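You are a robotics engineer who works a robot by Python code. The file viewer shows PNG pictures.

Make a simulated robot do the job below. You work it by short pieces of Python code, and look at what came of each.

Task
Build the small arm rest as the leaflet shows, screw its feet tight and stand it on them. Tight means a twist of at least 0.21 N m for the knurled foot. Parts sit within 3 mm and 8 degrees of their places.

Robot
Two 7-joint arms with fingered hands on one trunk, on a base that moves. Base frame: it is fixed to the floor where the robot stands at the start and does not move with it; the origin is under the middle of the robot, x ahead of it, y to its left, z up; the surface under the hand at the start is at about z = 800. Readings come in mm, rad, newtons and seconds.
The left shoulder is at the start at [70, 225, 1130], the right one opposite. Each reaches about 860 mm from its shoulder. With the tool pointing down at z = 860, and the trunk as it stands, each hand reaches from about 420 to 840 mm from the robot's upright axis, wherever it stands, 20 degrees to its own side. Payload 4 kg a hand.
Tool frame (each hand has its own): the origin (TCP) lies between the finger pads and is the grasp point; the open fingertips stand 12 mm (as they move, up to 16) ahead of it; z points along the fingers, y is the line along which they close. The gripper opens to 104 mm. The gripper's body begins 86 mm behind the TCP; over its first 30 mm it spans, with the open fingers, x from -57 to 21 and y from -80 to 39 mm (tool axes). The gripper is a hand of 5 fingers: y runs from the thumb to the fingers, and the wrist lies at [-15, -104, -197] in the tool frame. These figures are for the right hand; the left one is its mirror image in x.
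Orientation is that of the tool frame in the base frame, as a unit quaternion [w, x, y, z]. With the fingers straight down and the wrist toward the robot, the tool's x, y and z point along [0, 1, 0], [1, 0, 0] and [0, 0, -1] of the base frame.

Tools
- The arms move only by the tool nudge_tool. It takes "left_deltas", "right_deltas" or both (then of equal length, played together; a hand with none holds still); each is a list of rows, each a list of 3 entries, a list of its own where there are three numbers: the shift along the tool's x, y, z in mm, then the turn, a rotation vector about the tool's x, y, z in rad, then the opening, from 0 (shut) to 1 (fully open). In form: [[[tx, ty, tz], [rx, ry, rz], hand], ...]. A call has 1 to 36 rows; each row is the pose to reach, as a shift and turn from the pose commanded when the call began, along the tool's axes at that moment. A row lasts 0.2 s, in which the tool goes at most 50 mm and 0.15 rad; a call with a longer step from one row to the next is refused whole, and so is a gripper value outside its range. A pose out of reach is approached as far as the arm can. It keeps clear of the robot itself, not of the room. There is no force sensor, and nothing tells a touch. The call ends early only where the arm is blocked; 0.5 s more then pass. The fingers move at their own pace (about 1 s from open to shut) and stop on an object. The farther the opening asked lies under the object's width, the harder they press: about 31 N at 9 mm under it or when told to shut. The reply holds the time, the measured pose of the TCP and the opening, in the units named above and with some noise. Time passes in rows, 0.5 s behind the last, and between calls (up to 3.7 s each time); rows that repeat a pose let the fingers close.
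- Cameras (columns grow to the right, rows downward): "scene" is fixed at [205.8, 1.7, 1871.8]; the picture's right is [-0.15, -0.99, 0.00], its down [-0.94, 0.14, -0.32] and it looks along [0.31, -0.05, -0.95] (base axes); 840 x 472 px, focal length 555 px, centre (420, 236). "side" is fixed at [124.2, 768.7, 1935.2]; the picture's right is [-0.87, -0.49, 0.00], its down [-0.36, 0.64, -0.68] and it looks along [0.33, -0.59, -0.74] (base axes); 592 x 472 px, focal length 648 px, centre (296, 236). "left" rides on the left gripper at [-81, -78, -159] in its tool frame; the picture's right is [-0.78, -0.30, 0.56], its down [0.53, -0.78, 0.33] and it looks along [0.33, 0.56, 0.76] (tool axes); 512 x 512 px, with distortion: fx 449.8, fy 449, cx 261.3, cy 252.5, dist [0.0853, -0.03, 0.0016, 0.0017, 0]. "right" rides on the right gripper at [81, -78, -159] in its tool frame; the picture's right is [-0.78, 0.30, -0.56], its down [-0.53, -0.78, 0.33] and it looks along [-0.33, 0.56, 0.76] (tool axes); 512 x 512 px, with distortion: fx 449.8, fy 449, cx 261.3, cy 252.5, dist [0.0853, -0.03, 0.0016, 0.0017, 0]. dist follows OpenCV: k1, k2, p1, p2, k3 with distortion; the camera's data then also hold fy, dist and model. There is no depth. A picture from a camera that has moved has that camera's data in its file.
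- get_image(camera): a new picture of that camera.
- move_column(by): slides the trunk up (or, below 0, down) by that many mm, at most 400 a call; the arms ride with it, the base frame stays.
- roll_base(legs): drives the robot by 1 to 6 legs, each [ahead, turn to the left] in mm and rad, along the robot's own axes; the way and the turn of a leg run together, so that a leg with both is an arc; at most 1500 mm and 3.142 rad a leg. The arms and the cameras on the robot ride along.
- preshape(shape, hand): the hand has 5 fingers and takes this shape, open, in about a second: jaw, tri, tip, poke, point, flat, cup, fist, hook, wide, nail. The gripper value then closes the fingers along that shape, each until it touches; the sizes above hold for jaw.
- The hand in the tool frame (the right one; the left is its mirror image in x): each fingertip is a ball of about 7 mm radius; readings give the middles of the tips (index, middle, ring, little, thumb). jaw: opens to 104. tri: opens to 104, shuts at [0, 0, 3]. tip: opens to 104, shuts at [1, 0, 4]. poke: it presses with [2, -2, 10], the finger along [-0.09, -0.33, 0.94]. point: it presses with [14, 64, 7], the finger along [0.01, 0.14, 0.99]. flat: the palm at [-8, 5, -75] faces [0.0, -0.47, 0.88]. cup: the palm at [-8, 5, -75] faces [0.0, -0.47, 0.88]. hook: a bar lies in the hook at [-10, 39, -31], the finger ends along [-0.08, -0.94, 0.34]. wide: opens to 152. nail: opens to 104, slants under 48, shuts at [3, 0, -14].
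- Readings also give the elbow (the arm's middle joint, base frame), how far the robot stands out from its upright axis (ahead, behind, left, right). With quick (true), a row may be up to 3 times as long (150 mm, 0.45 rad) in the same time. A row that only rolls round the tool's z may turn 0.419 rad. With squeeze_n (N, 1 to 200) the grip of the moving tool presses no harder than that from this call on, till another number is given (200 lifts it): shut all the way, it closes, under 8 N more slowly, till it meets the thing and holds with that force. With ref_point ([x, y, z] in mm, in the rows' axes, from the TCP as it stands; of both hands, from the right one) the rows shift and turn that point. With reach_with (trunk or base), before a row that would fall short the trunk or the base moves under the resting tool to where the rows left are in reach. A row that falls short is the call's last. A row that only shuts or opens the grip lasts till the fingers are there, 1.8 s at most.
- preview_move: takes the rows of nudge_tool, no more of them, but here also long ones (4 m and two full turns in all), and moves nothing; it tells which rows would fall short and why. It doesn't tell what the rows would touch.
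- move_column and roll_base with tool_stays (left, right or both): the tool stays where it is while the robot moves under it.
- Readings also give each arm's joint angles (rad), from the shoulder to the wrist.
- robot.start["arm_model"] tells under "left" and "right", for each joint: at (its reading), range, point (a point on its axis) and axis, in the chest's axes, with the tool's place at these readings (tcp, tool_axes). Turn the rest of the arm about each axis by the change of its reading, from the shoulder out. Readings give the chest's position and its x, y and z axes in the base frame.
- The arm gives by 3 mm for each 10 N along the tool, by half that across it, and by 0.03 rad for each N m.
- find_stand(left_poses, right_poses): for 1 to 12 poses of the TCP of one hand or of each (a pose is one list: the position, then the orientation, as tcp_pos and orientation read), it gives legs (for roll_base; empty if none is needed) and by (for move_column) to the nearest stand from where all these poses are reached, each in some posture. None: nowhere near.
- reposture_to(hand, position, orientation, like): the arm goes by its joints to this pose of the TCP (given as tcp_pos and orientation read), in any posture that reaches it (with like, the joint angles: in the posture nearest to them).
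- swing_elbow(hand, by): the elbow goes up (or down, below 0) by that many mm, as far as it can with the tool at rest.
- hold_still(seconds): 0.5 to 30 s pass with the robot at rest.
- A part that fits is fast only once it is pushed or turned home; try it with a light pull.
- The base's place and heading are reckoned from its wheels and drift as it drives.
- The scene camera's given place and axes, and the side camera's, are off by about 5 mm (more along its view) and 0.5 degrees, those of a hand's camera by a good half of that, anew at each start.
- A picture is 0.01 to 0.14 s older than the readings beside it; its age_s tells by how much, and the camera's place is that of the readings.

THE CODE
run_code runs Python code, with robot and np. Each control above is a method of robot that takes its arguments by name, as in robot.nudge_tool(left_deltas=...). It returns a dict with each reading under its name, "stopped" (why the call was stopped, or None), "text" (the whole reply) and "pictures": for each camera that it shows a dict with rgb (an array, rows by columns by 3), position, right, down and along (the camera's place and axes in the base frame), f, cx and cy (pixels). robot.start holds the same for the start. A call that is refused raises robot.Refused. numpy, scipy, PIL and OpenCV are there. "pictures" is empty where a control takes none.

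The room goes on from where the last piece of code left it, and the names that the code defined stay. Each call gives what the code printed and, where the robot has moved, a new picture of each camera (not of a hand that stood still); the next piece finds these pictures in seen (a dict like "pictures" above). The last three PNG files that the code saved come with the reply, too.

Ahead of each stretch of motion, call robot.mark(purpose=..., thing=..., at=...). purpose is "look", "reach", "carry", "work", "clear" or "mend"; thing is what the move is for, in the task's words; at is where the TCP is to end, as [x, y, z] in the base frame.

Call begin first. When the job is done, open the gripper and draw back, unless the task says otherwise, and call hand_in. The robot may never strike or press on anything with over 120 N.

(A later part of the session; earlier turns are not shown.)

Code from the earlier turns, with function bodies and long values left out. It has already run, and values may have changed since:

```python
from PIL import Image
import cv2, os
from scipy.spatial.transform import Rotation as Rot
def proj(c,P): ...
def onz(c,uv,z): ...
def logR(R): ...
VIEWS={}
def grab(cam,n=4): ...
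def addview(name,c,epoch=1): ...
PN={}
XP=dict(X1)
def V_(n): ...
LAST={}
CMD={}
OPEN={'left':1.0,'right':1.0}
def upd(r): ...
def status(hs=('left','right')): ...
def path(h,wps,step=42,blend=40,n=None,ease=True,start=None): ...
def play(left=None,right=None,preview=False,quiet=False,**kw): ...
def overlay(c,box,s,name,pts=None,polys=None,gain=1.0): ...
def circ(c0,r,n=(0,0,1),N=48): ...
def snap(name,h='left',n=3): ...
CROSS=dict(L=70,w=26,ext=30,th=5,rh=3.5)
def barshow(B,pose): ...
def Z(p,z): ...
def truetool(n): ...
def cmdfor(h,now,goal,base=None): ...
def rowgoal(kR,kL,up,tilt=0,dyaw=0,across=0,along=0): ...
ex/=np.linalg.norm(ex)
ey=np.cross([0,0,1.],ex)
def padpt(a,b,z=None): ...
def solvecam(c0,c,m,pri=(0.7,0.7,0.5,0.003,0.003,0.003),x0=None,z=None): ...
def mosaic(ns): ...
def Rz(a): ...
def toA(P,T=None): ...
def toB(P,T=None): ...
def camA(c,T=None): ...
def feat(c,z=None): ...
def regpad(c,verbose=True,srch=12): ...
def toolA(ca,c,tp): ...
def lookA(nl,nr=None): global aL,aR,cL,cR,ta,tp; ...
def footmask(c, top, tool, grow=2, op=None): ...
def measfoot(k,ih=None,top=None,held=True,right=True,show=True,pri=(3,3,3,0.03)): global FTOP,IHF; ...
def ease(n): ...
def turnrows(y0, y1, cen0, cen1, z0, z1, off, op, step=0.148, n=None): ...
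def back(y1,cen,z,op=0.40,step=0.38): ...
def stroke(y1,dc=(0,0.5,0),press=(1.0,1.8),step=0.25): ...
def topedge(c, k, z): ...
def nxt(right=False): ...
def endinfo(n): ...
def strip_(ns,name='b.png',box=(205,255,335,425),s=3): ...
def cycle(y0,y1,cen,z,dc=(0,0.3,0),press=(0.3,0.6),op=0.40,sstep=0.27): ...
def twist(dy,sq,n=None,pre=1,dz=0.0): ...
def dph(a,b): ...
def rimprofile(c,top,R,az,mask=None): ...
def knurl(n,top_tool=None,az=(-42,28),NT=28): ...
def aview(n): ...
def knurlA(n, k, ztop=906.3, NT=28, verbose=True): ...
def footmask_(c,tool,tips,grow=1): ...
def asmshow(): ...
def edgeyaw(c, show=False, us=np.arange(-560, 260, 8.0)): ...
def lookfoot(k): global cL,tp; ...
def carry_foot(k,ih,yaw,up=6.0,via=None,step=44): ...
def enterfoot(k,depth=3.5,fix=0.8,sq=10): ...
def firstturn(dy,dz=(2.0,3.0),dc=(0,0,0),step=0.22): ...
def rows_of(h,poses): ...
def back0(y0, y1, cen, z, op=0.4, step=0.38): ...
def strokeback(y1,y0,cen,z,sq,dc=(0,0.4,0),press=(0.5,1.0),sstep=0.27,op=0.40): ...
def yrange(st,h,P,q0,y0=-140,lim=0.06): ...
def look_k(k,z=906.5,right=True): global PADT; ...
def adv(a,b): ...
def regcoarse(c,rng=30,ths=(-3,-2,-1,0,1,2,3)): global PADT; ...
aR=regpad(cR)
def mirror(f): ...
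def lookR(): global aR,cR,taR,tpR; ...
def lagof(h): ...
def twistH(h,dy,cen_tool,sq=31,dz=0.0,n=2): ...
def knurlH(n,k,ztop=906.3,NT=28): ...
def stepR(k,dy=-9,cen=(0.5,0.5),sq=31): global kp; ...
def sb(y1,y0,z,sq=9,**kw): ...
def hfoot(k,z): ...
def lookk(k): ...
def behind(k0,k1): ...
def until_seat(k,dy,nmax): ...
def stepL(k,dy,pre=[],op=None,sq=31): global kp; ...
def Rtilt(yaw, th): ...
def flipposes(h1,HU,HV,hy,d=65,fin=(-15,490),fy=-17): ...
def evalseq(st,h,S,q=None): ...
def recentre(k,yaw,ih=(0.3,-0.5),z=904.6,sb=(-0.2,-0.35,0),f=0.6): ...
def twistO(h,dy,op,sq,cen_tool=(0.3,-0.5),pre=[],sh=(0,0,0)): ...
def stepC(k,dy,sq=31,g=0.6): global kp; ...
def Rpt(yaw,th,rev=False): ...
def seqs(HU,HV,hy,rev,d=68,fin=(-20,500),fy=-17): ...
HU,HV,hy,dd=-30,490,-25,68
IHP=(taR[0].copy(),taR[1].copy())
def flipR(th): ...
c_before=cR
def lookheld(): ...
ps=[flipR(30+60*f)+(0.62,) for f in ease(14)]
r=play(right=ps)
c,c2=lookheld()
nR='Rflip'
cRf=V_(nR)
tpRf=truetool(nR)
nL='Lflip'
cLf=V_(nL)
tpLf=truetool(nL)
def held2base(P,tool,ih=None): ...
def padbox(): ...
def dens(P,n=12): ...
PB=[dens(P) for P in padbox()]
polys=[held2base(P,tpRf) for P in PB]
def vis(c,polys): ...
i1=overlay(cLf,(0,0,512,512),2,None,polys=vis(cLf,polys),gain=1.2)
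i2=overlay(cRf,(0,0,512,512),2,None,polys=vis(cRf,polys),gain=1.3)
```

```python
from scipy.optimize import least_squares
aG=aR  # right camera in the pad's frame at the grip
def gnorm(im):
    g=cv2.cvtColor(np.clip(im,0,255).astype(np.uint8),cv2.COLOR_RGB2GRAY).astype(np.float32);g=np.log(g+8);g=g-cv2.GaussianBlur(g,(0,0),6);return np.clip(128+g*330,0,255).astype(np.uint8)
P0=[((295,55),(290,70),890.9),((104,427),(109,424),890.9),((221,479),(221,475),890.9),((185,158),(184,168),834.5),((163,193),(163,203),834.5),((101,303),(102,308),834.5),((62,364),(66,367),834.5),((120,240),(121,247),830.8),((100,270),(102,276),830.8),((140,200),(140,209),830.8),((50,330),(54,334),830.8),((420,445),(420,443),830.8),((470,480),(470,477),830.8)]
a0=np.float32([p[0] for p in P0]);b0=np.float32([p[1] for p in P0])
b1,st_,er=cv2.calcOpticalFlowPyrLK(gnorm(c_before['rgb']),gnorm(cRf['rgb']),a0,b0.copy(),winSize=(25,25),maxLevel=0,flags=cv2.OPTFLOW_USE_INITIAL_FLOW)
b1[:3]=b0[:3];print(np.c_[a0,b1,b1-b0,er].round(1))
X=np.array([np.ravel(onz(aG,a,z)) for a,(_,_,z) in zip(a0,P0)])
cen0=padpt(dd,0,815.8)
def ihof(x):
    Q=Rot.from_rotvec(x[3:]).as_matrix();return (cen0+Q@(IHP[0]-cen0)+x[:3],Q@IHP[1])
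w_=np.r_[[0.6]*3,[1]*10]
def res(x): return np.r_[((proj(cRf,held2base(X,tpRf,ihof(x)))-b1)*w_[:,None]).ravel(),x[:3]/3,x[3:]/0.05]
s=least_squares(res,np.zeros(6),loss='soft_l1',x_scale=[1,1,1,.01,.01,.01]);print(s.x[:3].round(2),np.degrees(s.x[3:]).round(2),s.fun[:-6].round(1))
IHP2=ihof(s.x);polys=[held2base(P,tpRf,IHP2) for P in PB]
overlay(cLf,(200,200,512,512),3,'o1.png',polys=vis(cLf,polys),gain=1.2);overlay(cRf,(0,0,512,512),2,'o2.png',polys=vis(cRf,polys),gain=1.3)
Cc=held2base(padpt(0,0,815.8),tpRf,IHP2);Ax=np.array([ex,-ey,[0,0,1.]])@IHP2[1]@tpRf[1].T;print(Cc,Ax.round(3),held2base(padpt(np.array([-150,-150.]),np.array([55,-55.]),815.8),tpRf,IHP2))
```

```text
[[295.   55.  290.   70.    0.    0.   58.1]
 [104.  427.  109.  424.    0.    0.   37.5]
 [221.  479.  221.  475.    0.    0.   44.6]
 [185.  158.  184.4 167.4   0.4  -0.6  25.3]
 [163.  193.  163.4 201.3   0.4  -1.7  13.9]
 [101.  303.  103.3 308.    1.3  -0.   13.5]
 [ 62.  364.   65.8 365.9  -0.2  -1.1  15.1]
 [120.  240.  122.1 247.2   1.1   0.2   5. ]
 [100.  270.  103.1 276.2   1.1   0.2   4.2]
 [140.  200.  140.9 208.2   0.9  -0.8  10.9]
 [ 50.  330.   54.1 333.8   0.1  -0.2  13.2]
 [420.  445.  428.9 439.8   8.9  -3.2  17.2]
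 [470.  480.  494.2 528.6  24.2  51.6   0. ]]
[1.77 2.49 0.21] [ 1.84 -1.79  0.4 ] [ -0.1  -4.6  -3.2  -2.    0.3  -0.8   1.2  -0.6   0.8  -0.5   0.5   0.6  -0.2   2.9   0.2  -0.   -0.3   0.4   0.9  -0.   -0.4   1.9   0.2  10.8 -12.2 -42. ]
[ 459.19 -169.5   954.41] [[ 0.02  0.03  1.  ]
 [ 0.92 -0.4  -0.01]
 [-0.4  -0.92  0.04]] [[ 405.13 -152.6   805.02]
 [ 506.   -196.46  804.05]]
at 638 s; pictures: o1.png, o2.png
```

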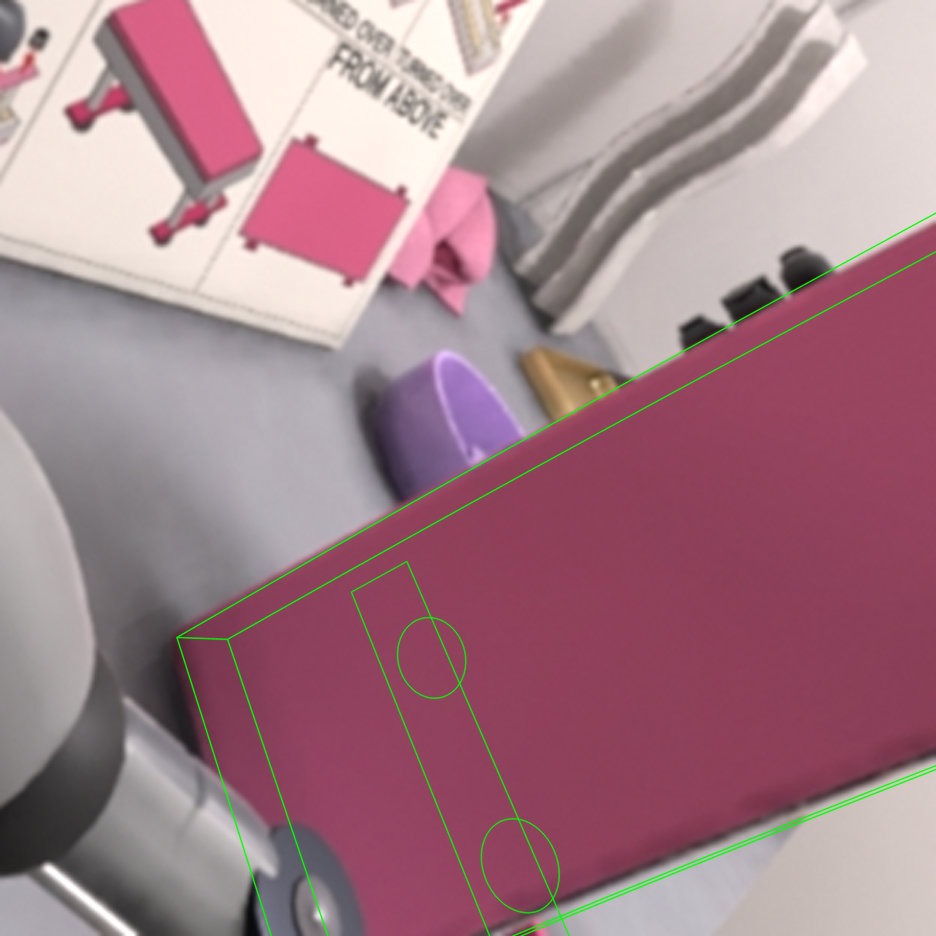

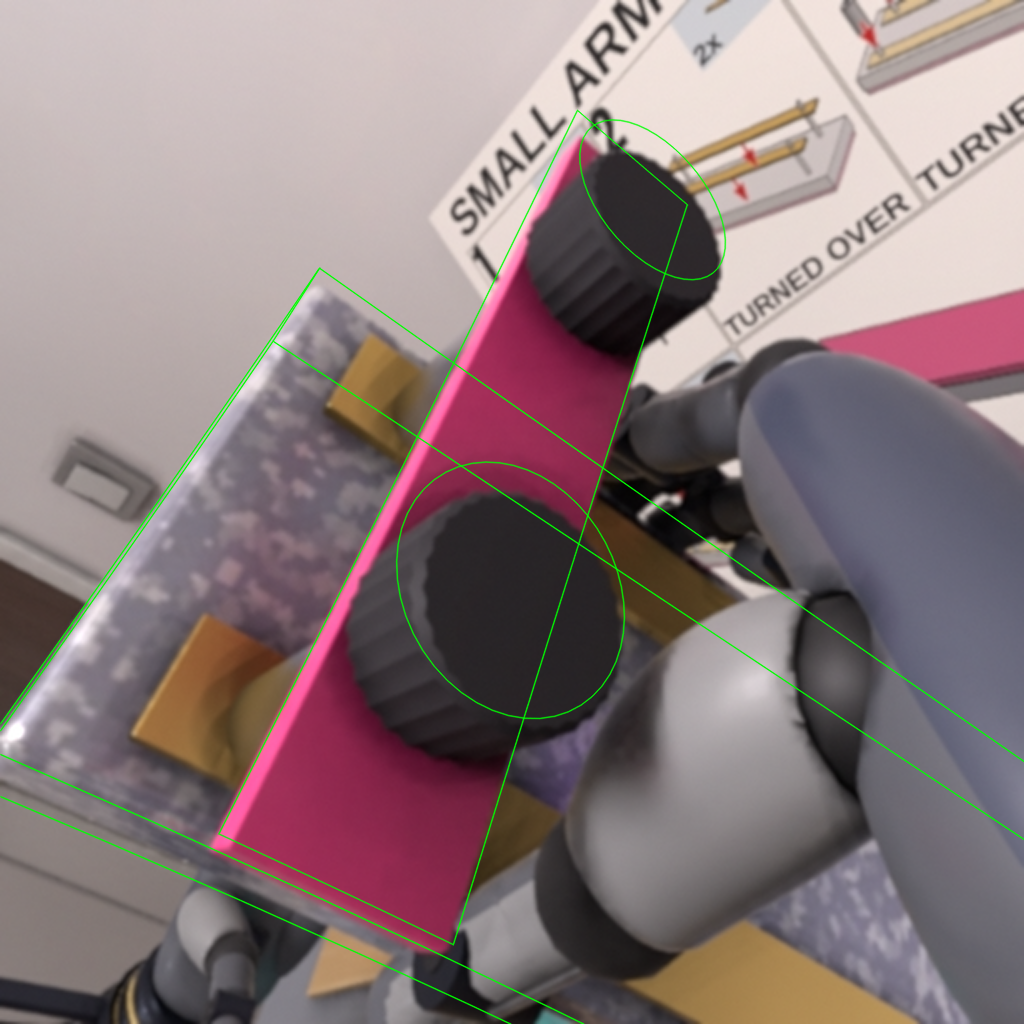

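```python
Lx,Wy,Nz=Ax;Cc=Cc+[0.5,0.2,0.5]
R2=np.c_[-Lx,Wy,Nz];R2=Rot.from_matrix(R2).as_matrix();print(np.linalg.det(R2),np.degrees(np.linalg.norm(logR(R2.T@CMD['left'][1]))))
P2=Cc+5*Lx-5*Nz
pc,Rc=cmdfor('left',tpLf,(P2,R2));print(pc,P2)
ps=path('left',[(pc-60*Nz,Rc,1.0)],n=6,ease=False)
ps=[(CMD['left'][0]+(ps[-1][0]-CMD['left'][0])*f,p[1],1.0) for f,p in zip((0.1,0.28,0.48,0.68,0.86,1.0),ps)]+[(pc-d*Nz,Rc,o) for d,o in((36,0.97),(18,0.93),(6,0.9),(0,0.9),(0,0.62))]
r=play(left=ps,preview=True)
if 'every row is in reach' in r['text']:
    robot.mark(purpose='reach',thing='arm rest',at=pc.round().tolist())
    play(left=ps,squeeze_n=200);status(['right']);print(np.array(LAST['left_fingertips']),np.array(LAST['right_fingertips']))
```

```text
0.9999999999999998 2.806638348966491
[ 460.55 -162.8   958.7 ] [ 461.8  -164.55  959.7 ]
11 rows: every row is in reach
left fingertips at the last pose, as now bent (base frame): [[540.0, -184.0, 964.0], [537.0, -186.0, 947.0], [536.0, -183.0, 930.0], [533.0, -167.0, 911.0], [390.0, -119.0, 958.0]]
t 641.3 stopped None chest [81.8, 140.3, 1296.4]
left [ 463.8 -165.2  958.1] yaw -23.29 zaxis [-0.395 -0.918  0.037] err [ 3.25 -2.4  -0.6 ] [0.0046 0.0036 0.0037] w 116.2 elbow [318.7, 342.4, 973.7] q [-0.126, 0.279, -0.417, 1.737, 2.243, -0.183, -0.442]
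t 641.3 stopped None chest [81.8, 140.3, 1296.4]
right [ 458.1 -170.3 1024. ] yaw -25.07 zaxis [ 0.424  0.906 -0.004] err [-1.55  1.95 -0.3 ] [-0.0002  0.0082 -0.0012] w 103.2 elbow [-27.1, -278.8, 1036.3] q [0.396, 0.548, -0.773, 1.614, 2.26, -0.543, -0.033]
[[ -4.9  62.7   2.5]
 [ 11.5  61.9   1.2]
 [ 27.4  57.1   0.1]
 [ 43.3  54.3 -17.5]
 [ -0.7 -67.1  -3.8]] [[  4.8  60.2   2.2]
 [-12.   57.8   4.1]
 [-28.3  58.4   1. ]
 [-42.8  53.1 -17. ]
 [ -0.1 -62.7   0.1]]
at 641 s; pictures: scene, right, left, side
```

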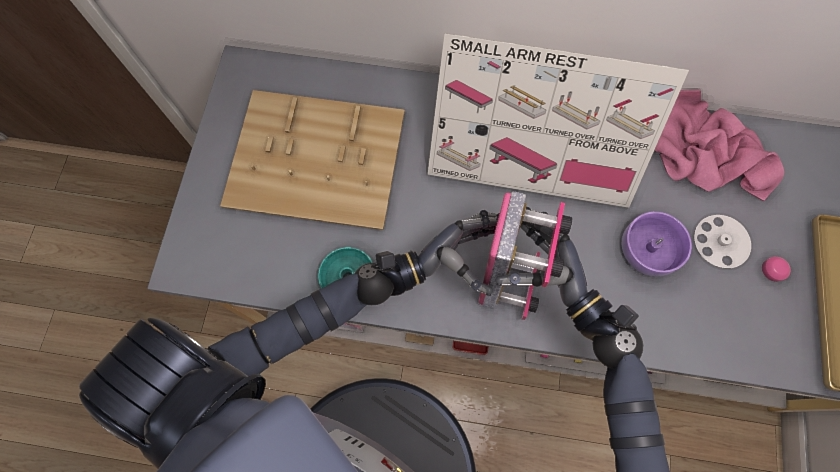

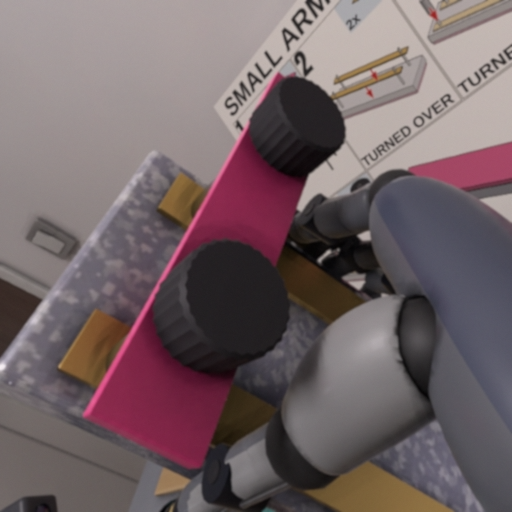

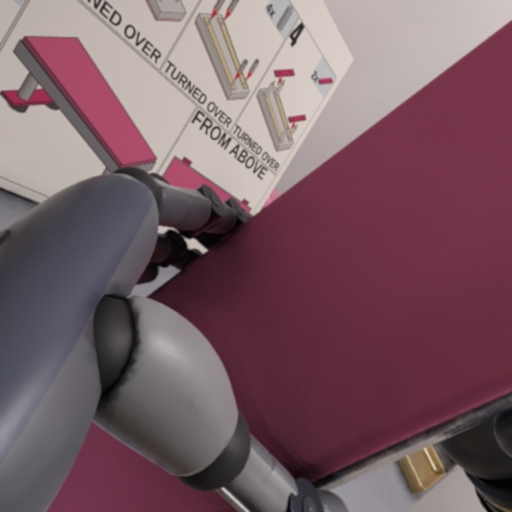

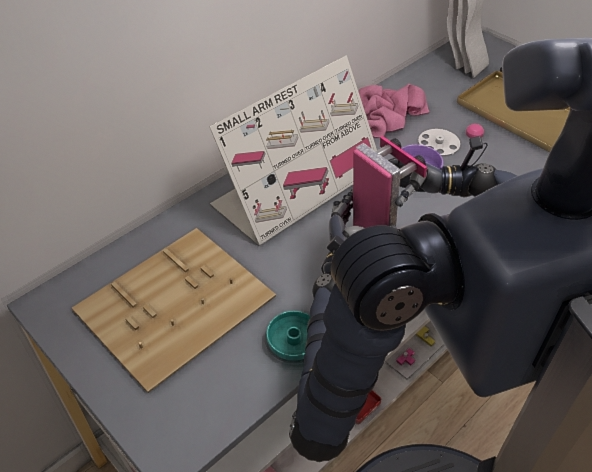

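```python
r=robot.get_image(camera='left');print({k:v for k,v in r.items() if 'finger' in k or 'width' in k or 'time' in k or 'tcp' in k})
cs=grab('scene',8);cd=grab('side',8);cl=grab('left',4)
overlay(cs,(420,180,600,330),6,'o1.png',gain=1.5)
overlay(cl,(100,150,512,512),2,'o2.png',gain=1.8)
overlay(cd,(310,130,450,250),6,'o3.png',gain=1.4);
```

```text
{}
at 641 s; pictures: o1.png, o2.png, o3.png
```

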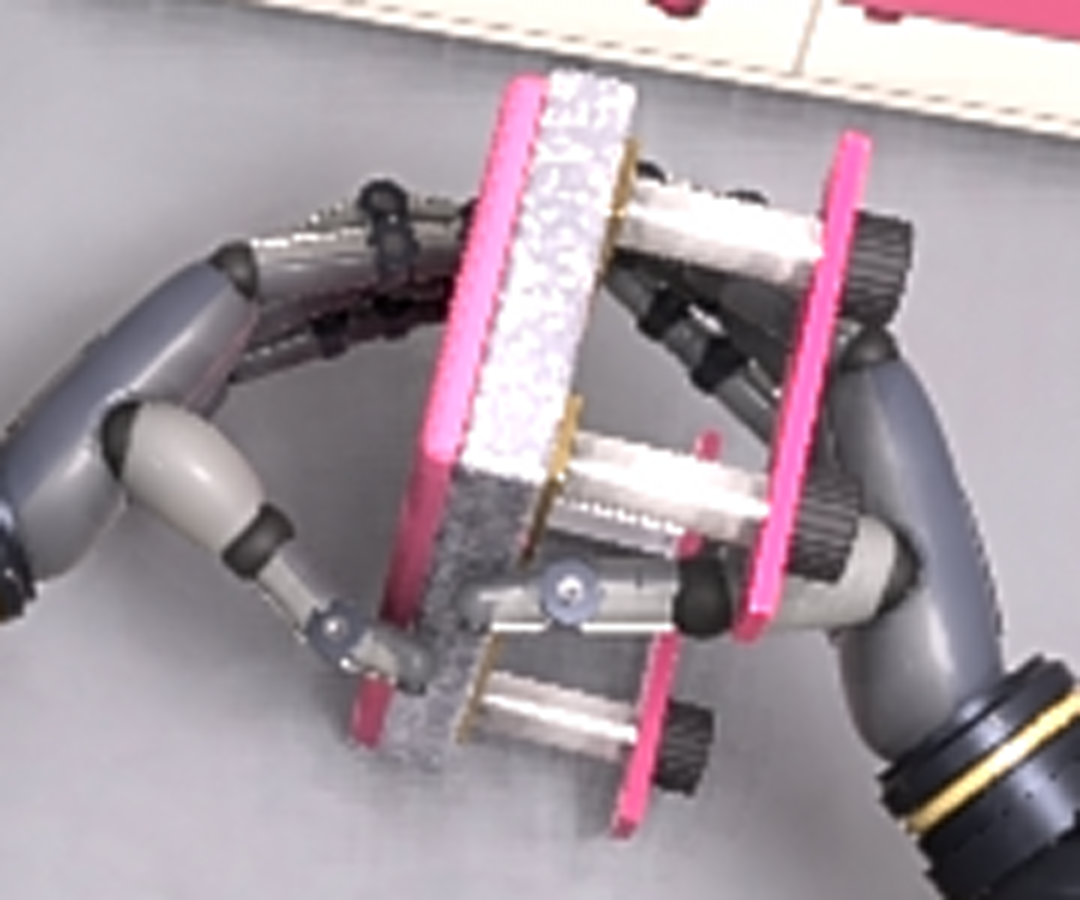

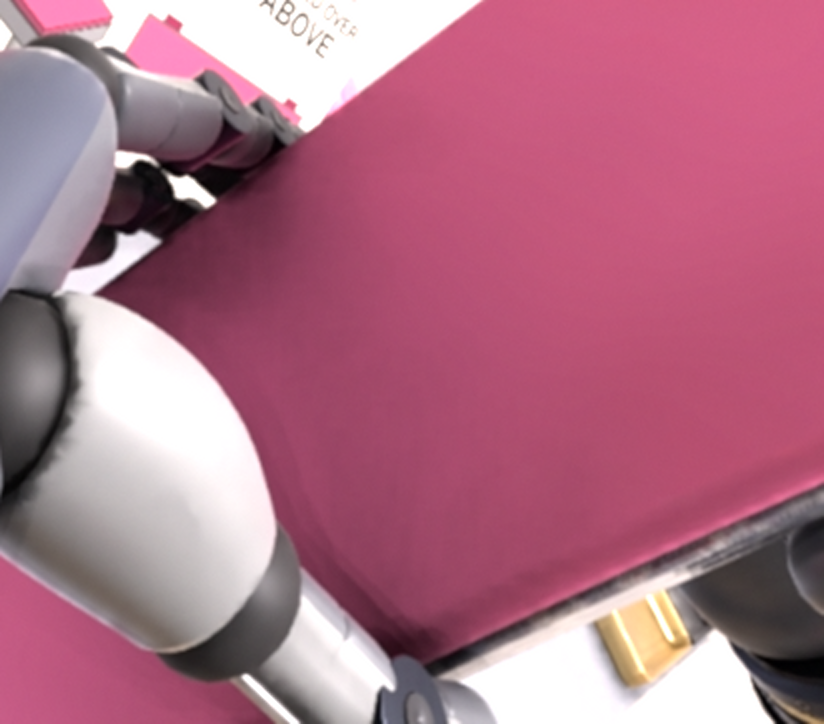

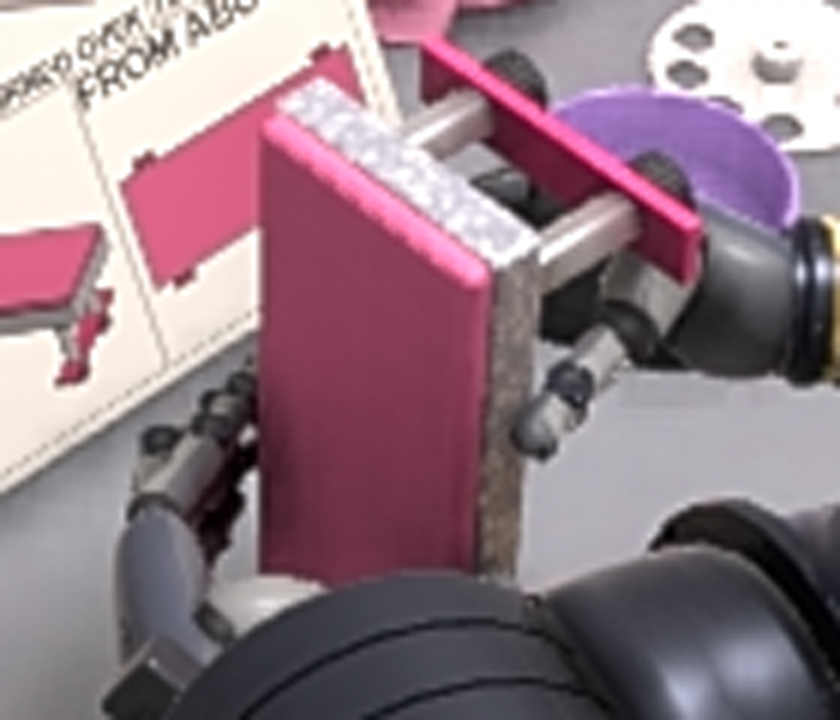

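```python
snap('Rho','right');cRh=V_('Rho');tpRh=truetool('Rho');snap('Lho','left');cLh=V_('Lho');tpLh=truetool('Lho')
print([k for k in VIEWS if 'scene' in k][-5:],[k for k in PN if 'scene' in k or 'side' in k][-6:])
addview('sceneHO',cs,VIEWS[[k for k in VIEWS if 'scene' in k][-2]]['epoch']);addview('sideHO',cd,VIEWS[[k for k in VIEWS if 'side' in k][-2]]['epoch'])
cS=V_('sceneHO');cD=V_('sideHO')
polys=[held2base(P,tpRh,IHP2) for P in PB]
tips=[(circ(tpLh[0]+tpLh[1]@np.array(q),7.5),(255,255,0)) for q in LAST['left_fingertips']]
overlay(cS,(420,180,600,330),6,'o1.png',polys=polys+tips,gain=1.3);overlay(cLh,(0,0,512,512),2,'o2.png',polys=vis(cLh,polys),gain=1.6);
```

```text
['scene32', 'scene33', 'scene36', 'scene39', 'scene40'] []
at 641 s; pictures: o1.png, o2.png
```

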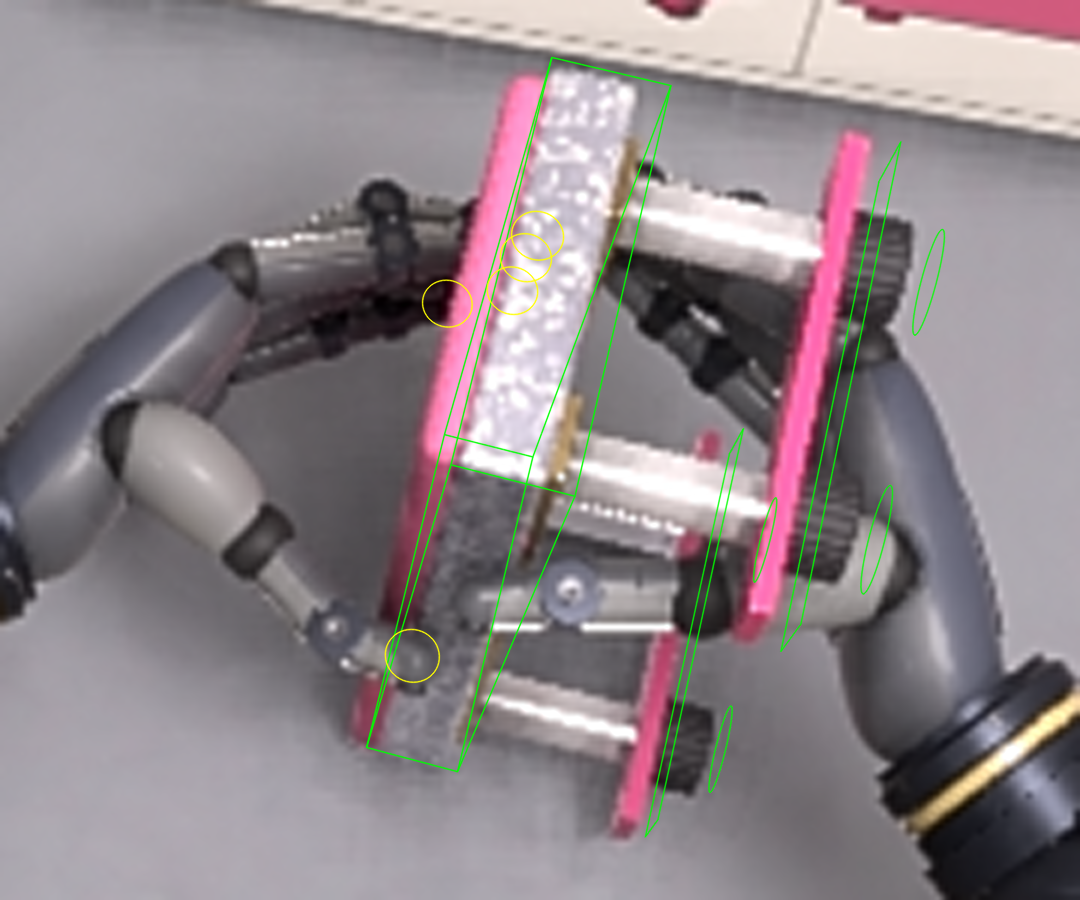

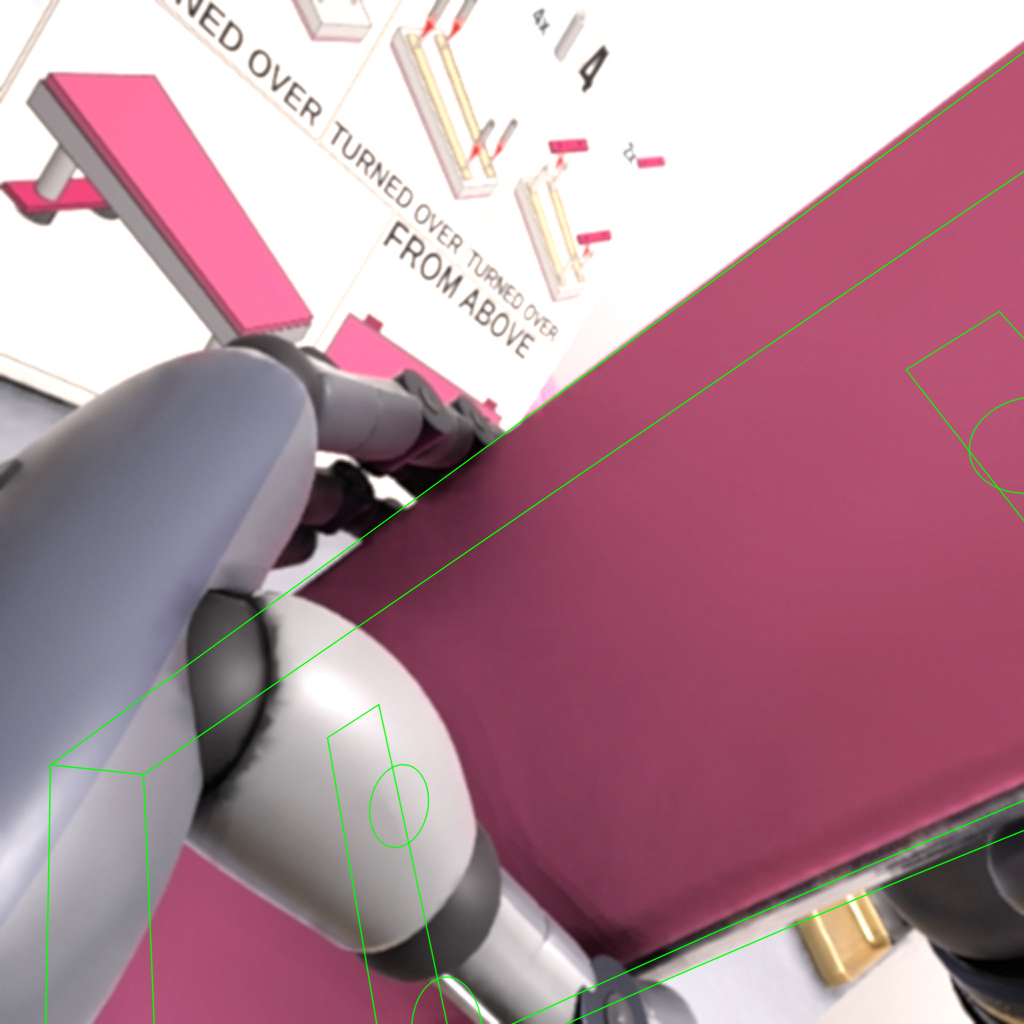

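```python
p0,R0=CMD['right'];robot.mark(purpose='clear',thing='arm rest',at=(p0-R0[:,2]*210).round().tolist())
play(right=[(p0,R0,1.0)]);status(['left']);print(np.array(LAST['left_fingertips']))
cs=grab('scene',8);addview('sceneHO2',cs,VIEWS['sceneHO']['epoch']);cS=V_('sceneHO2')
snap('Lho2','left');cLh=V_('Lho2');tpLh=truetool('Lho2')
tips=[(circ(tpLh[0]+tpLh[1]@np.array(q),7.5),(255,255,0)) for q in LAST['left_fingertips']]
overlay(cS,(420,180,600,330),6,'o1.png',polys=polys+tips,gain=1.3);
```

```text
t 643.1 stopped None chest [81.4, 140.4, 1296.3]
right [ 459.8 -172.1 1026.6] yaw -25.14 zaxis [0.425 0.905 0.001] err [0.15 0.15 2.3 ] [ 0.0008 -0.0012 -0.0024] w 152.2 elbow [-25.7, -275.6, 1033.5] q [0.394, 0.539, -0.766, 1.606, 2.264, -0.552, -0.045]
t 643.1 stopped None chest [81.4, 140.4, 1296.3]
left [ 459.5 -164.5  958.5] yaw -23.50 zaxis [-0.398 -0.917  0.035] err [-1.05 -1.7  -0.2 ] [ 0.003  -0.0043 -0.    ] w 107.3 elbow [315.6, 340.3, 977.7] q [-0.127, 0.271, -0.414, 1.733, 2.239, -0.195, -0.452]
[[ -5.7  60.2   1.9]
 [ 11.4  54.9   3.4]
 [ 27.8  54.5  -0.1]
 [ 44.3  53.9 -16.8]
 [  2.3 -65.8  -1.5]]
at 643 s; pictures: scene, right, left, side, o1.png
```

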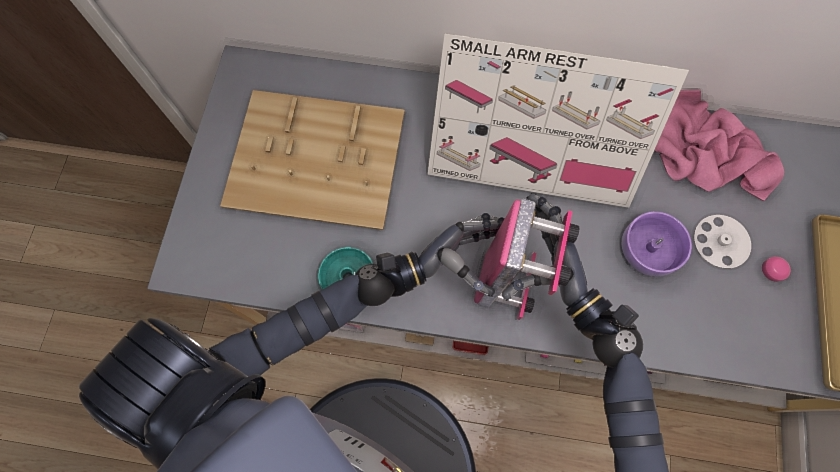

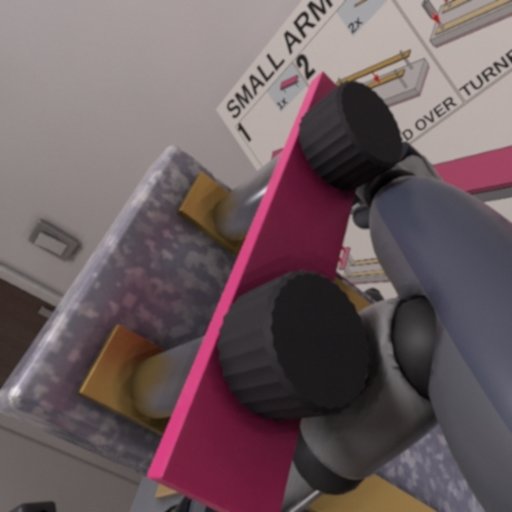

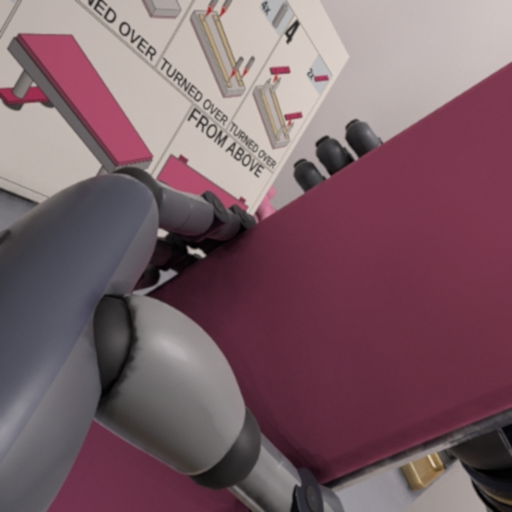

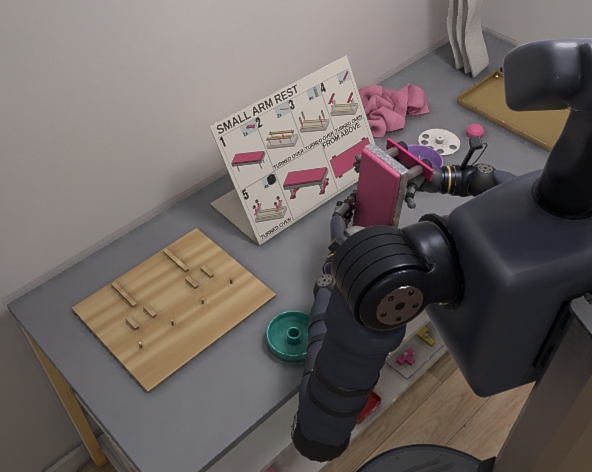

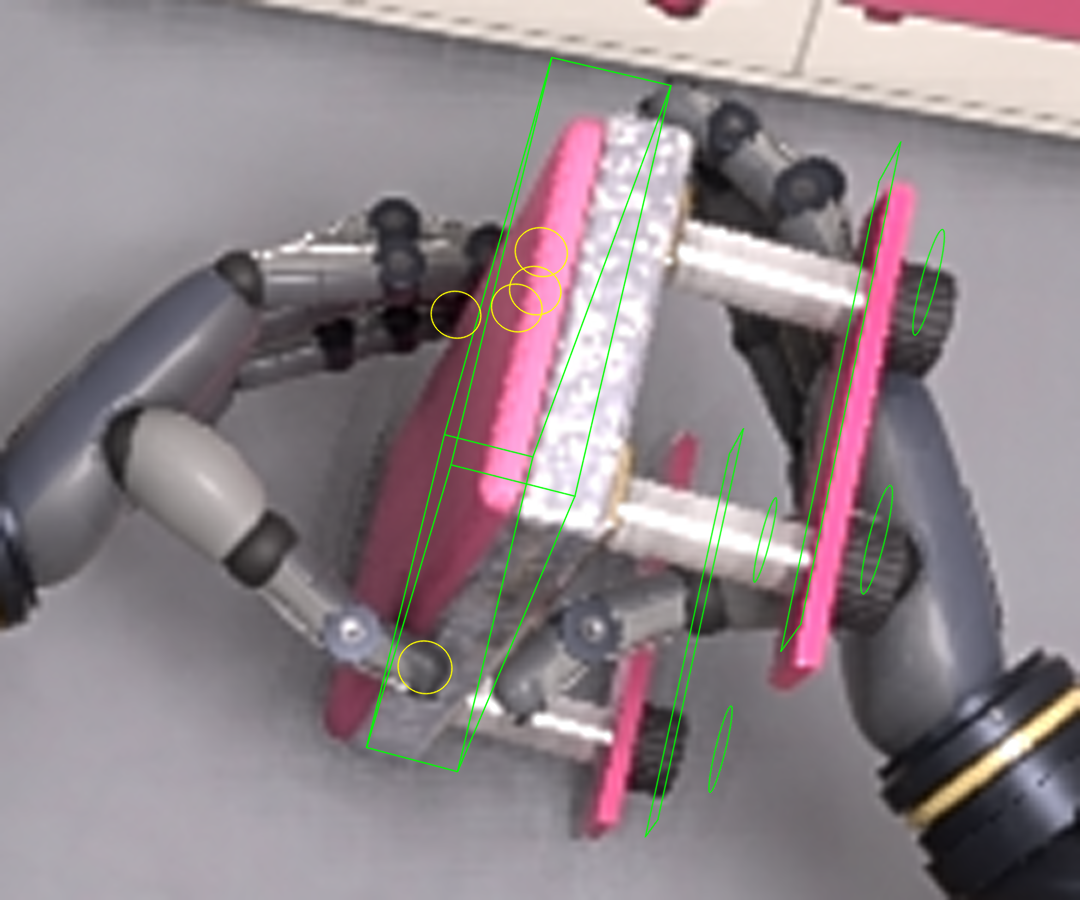

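```python
p0,R0=CMD['left'];robot.mark(purpose='reach',thing='arm rest',at=p0.round().tolist())
play(left=[(p0,R0,0.48)]);print(np.array(LAST['left_fingertips']));status(['right']);print(np.array(LAST['right_fingertips']))
cs=grab('scene',8);addview('sceneHO3',cs,VIEWS['sceneHO']['epoch']);cS=V_('sceneHO3')
snap('Lho3','left');cLh=V_('Lho3');tpLh=truetool('Lho3');snap('Rho3','right');cRh=V_('Rho3');tpRh=truetool('Rho3')
tips=[(circ(tpLh[0]+tpLh[1]@np.array(q),7.5),(255,255,0)) for q in LAST['left_fingertips']]
overlay(cS,(420,180,600,330),6,'o1.png',polys=tips,gain=1.3);
cd=grab('side',8);addview('sideHO3',cd,VIEWS['sideHO']['epoch']);cD=V_('sideHO3');overlay(cD,(310,130,450,250),7,'o2.png',gain=1.4);
```

```text
t 644.5 stopped None chest [81.5, 140.5, 1296.3]
left [ 458.8 -163.1  959.1] yaw -23.55 zaxis [-0.399 -0.916  0.034] err [-1.75 -0.3   0.4 ] [ 0.0037 -0.0055 -0.0008] w 98.0 elbow [317.7, 340.9, 976.7] q [-0.131, 0.276, -0.415, 1.74, 2.239, -0.192, -0.45]
[[ -5.7  60.2   1.9]
 [ 11.7  57.4   4.2]
 [ 27.8  56.2   0.1]
 [ 42.3  55.  -18.3]
 [ -1.9 -62.3   0.3]]
t 644.5 stopped None chest [81.5, 140.5, 1296.3]
right [ 459.8 -172.1 1026.6] yaw -25.14 zaxis [0.425 0.905 0.001] err [0.15 0.15 2.3 ] [ 0.0008 -0.0012 -0.0024] w 152.2 elbow [-25.7, -275.6, 1033.5] q [0.394, 0.539, -0.766, 1.606, 2.265, -0.552, -0.045]
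[[  6.3  83.  -14.2]
 [-11.2  83.9 -13.6]
 [-28.3  84.  -17.4]
 [-46.2  78.2 -37.7]
 [ -0.2 -85.  -15.4]]
at 645 s; pictures: scene, left, side, o1.png, o2.png
```

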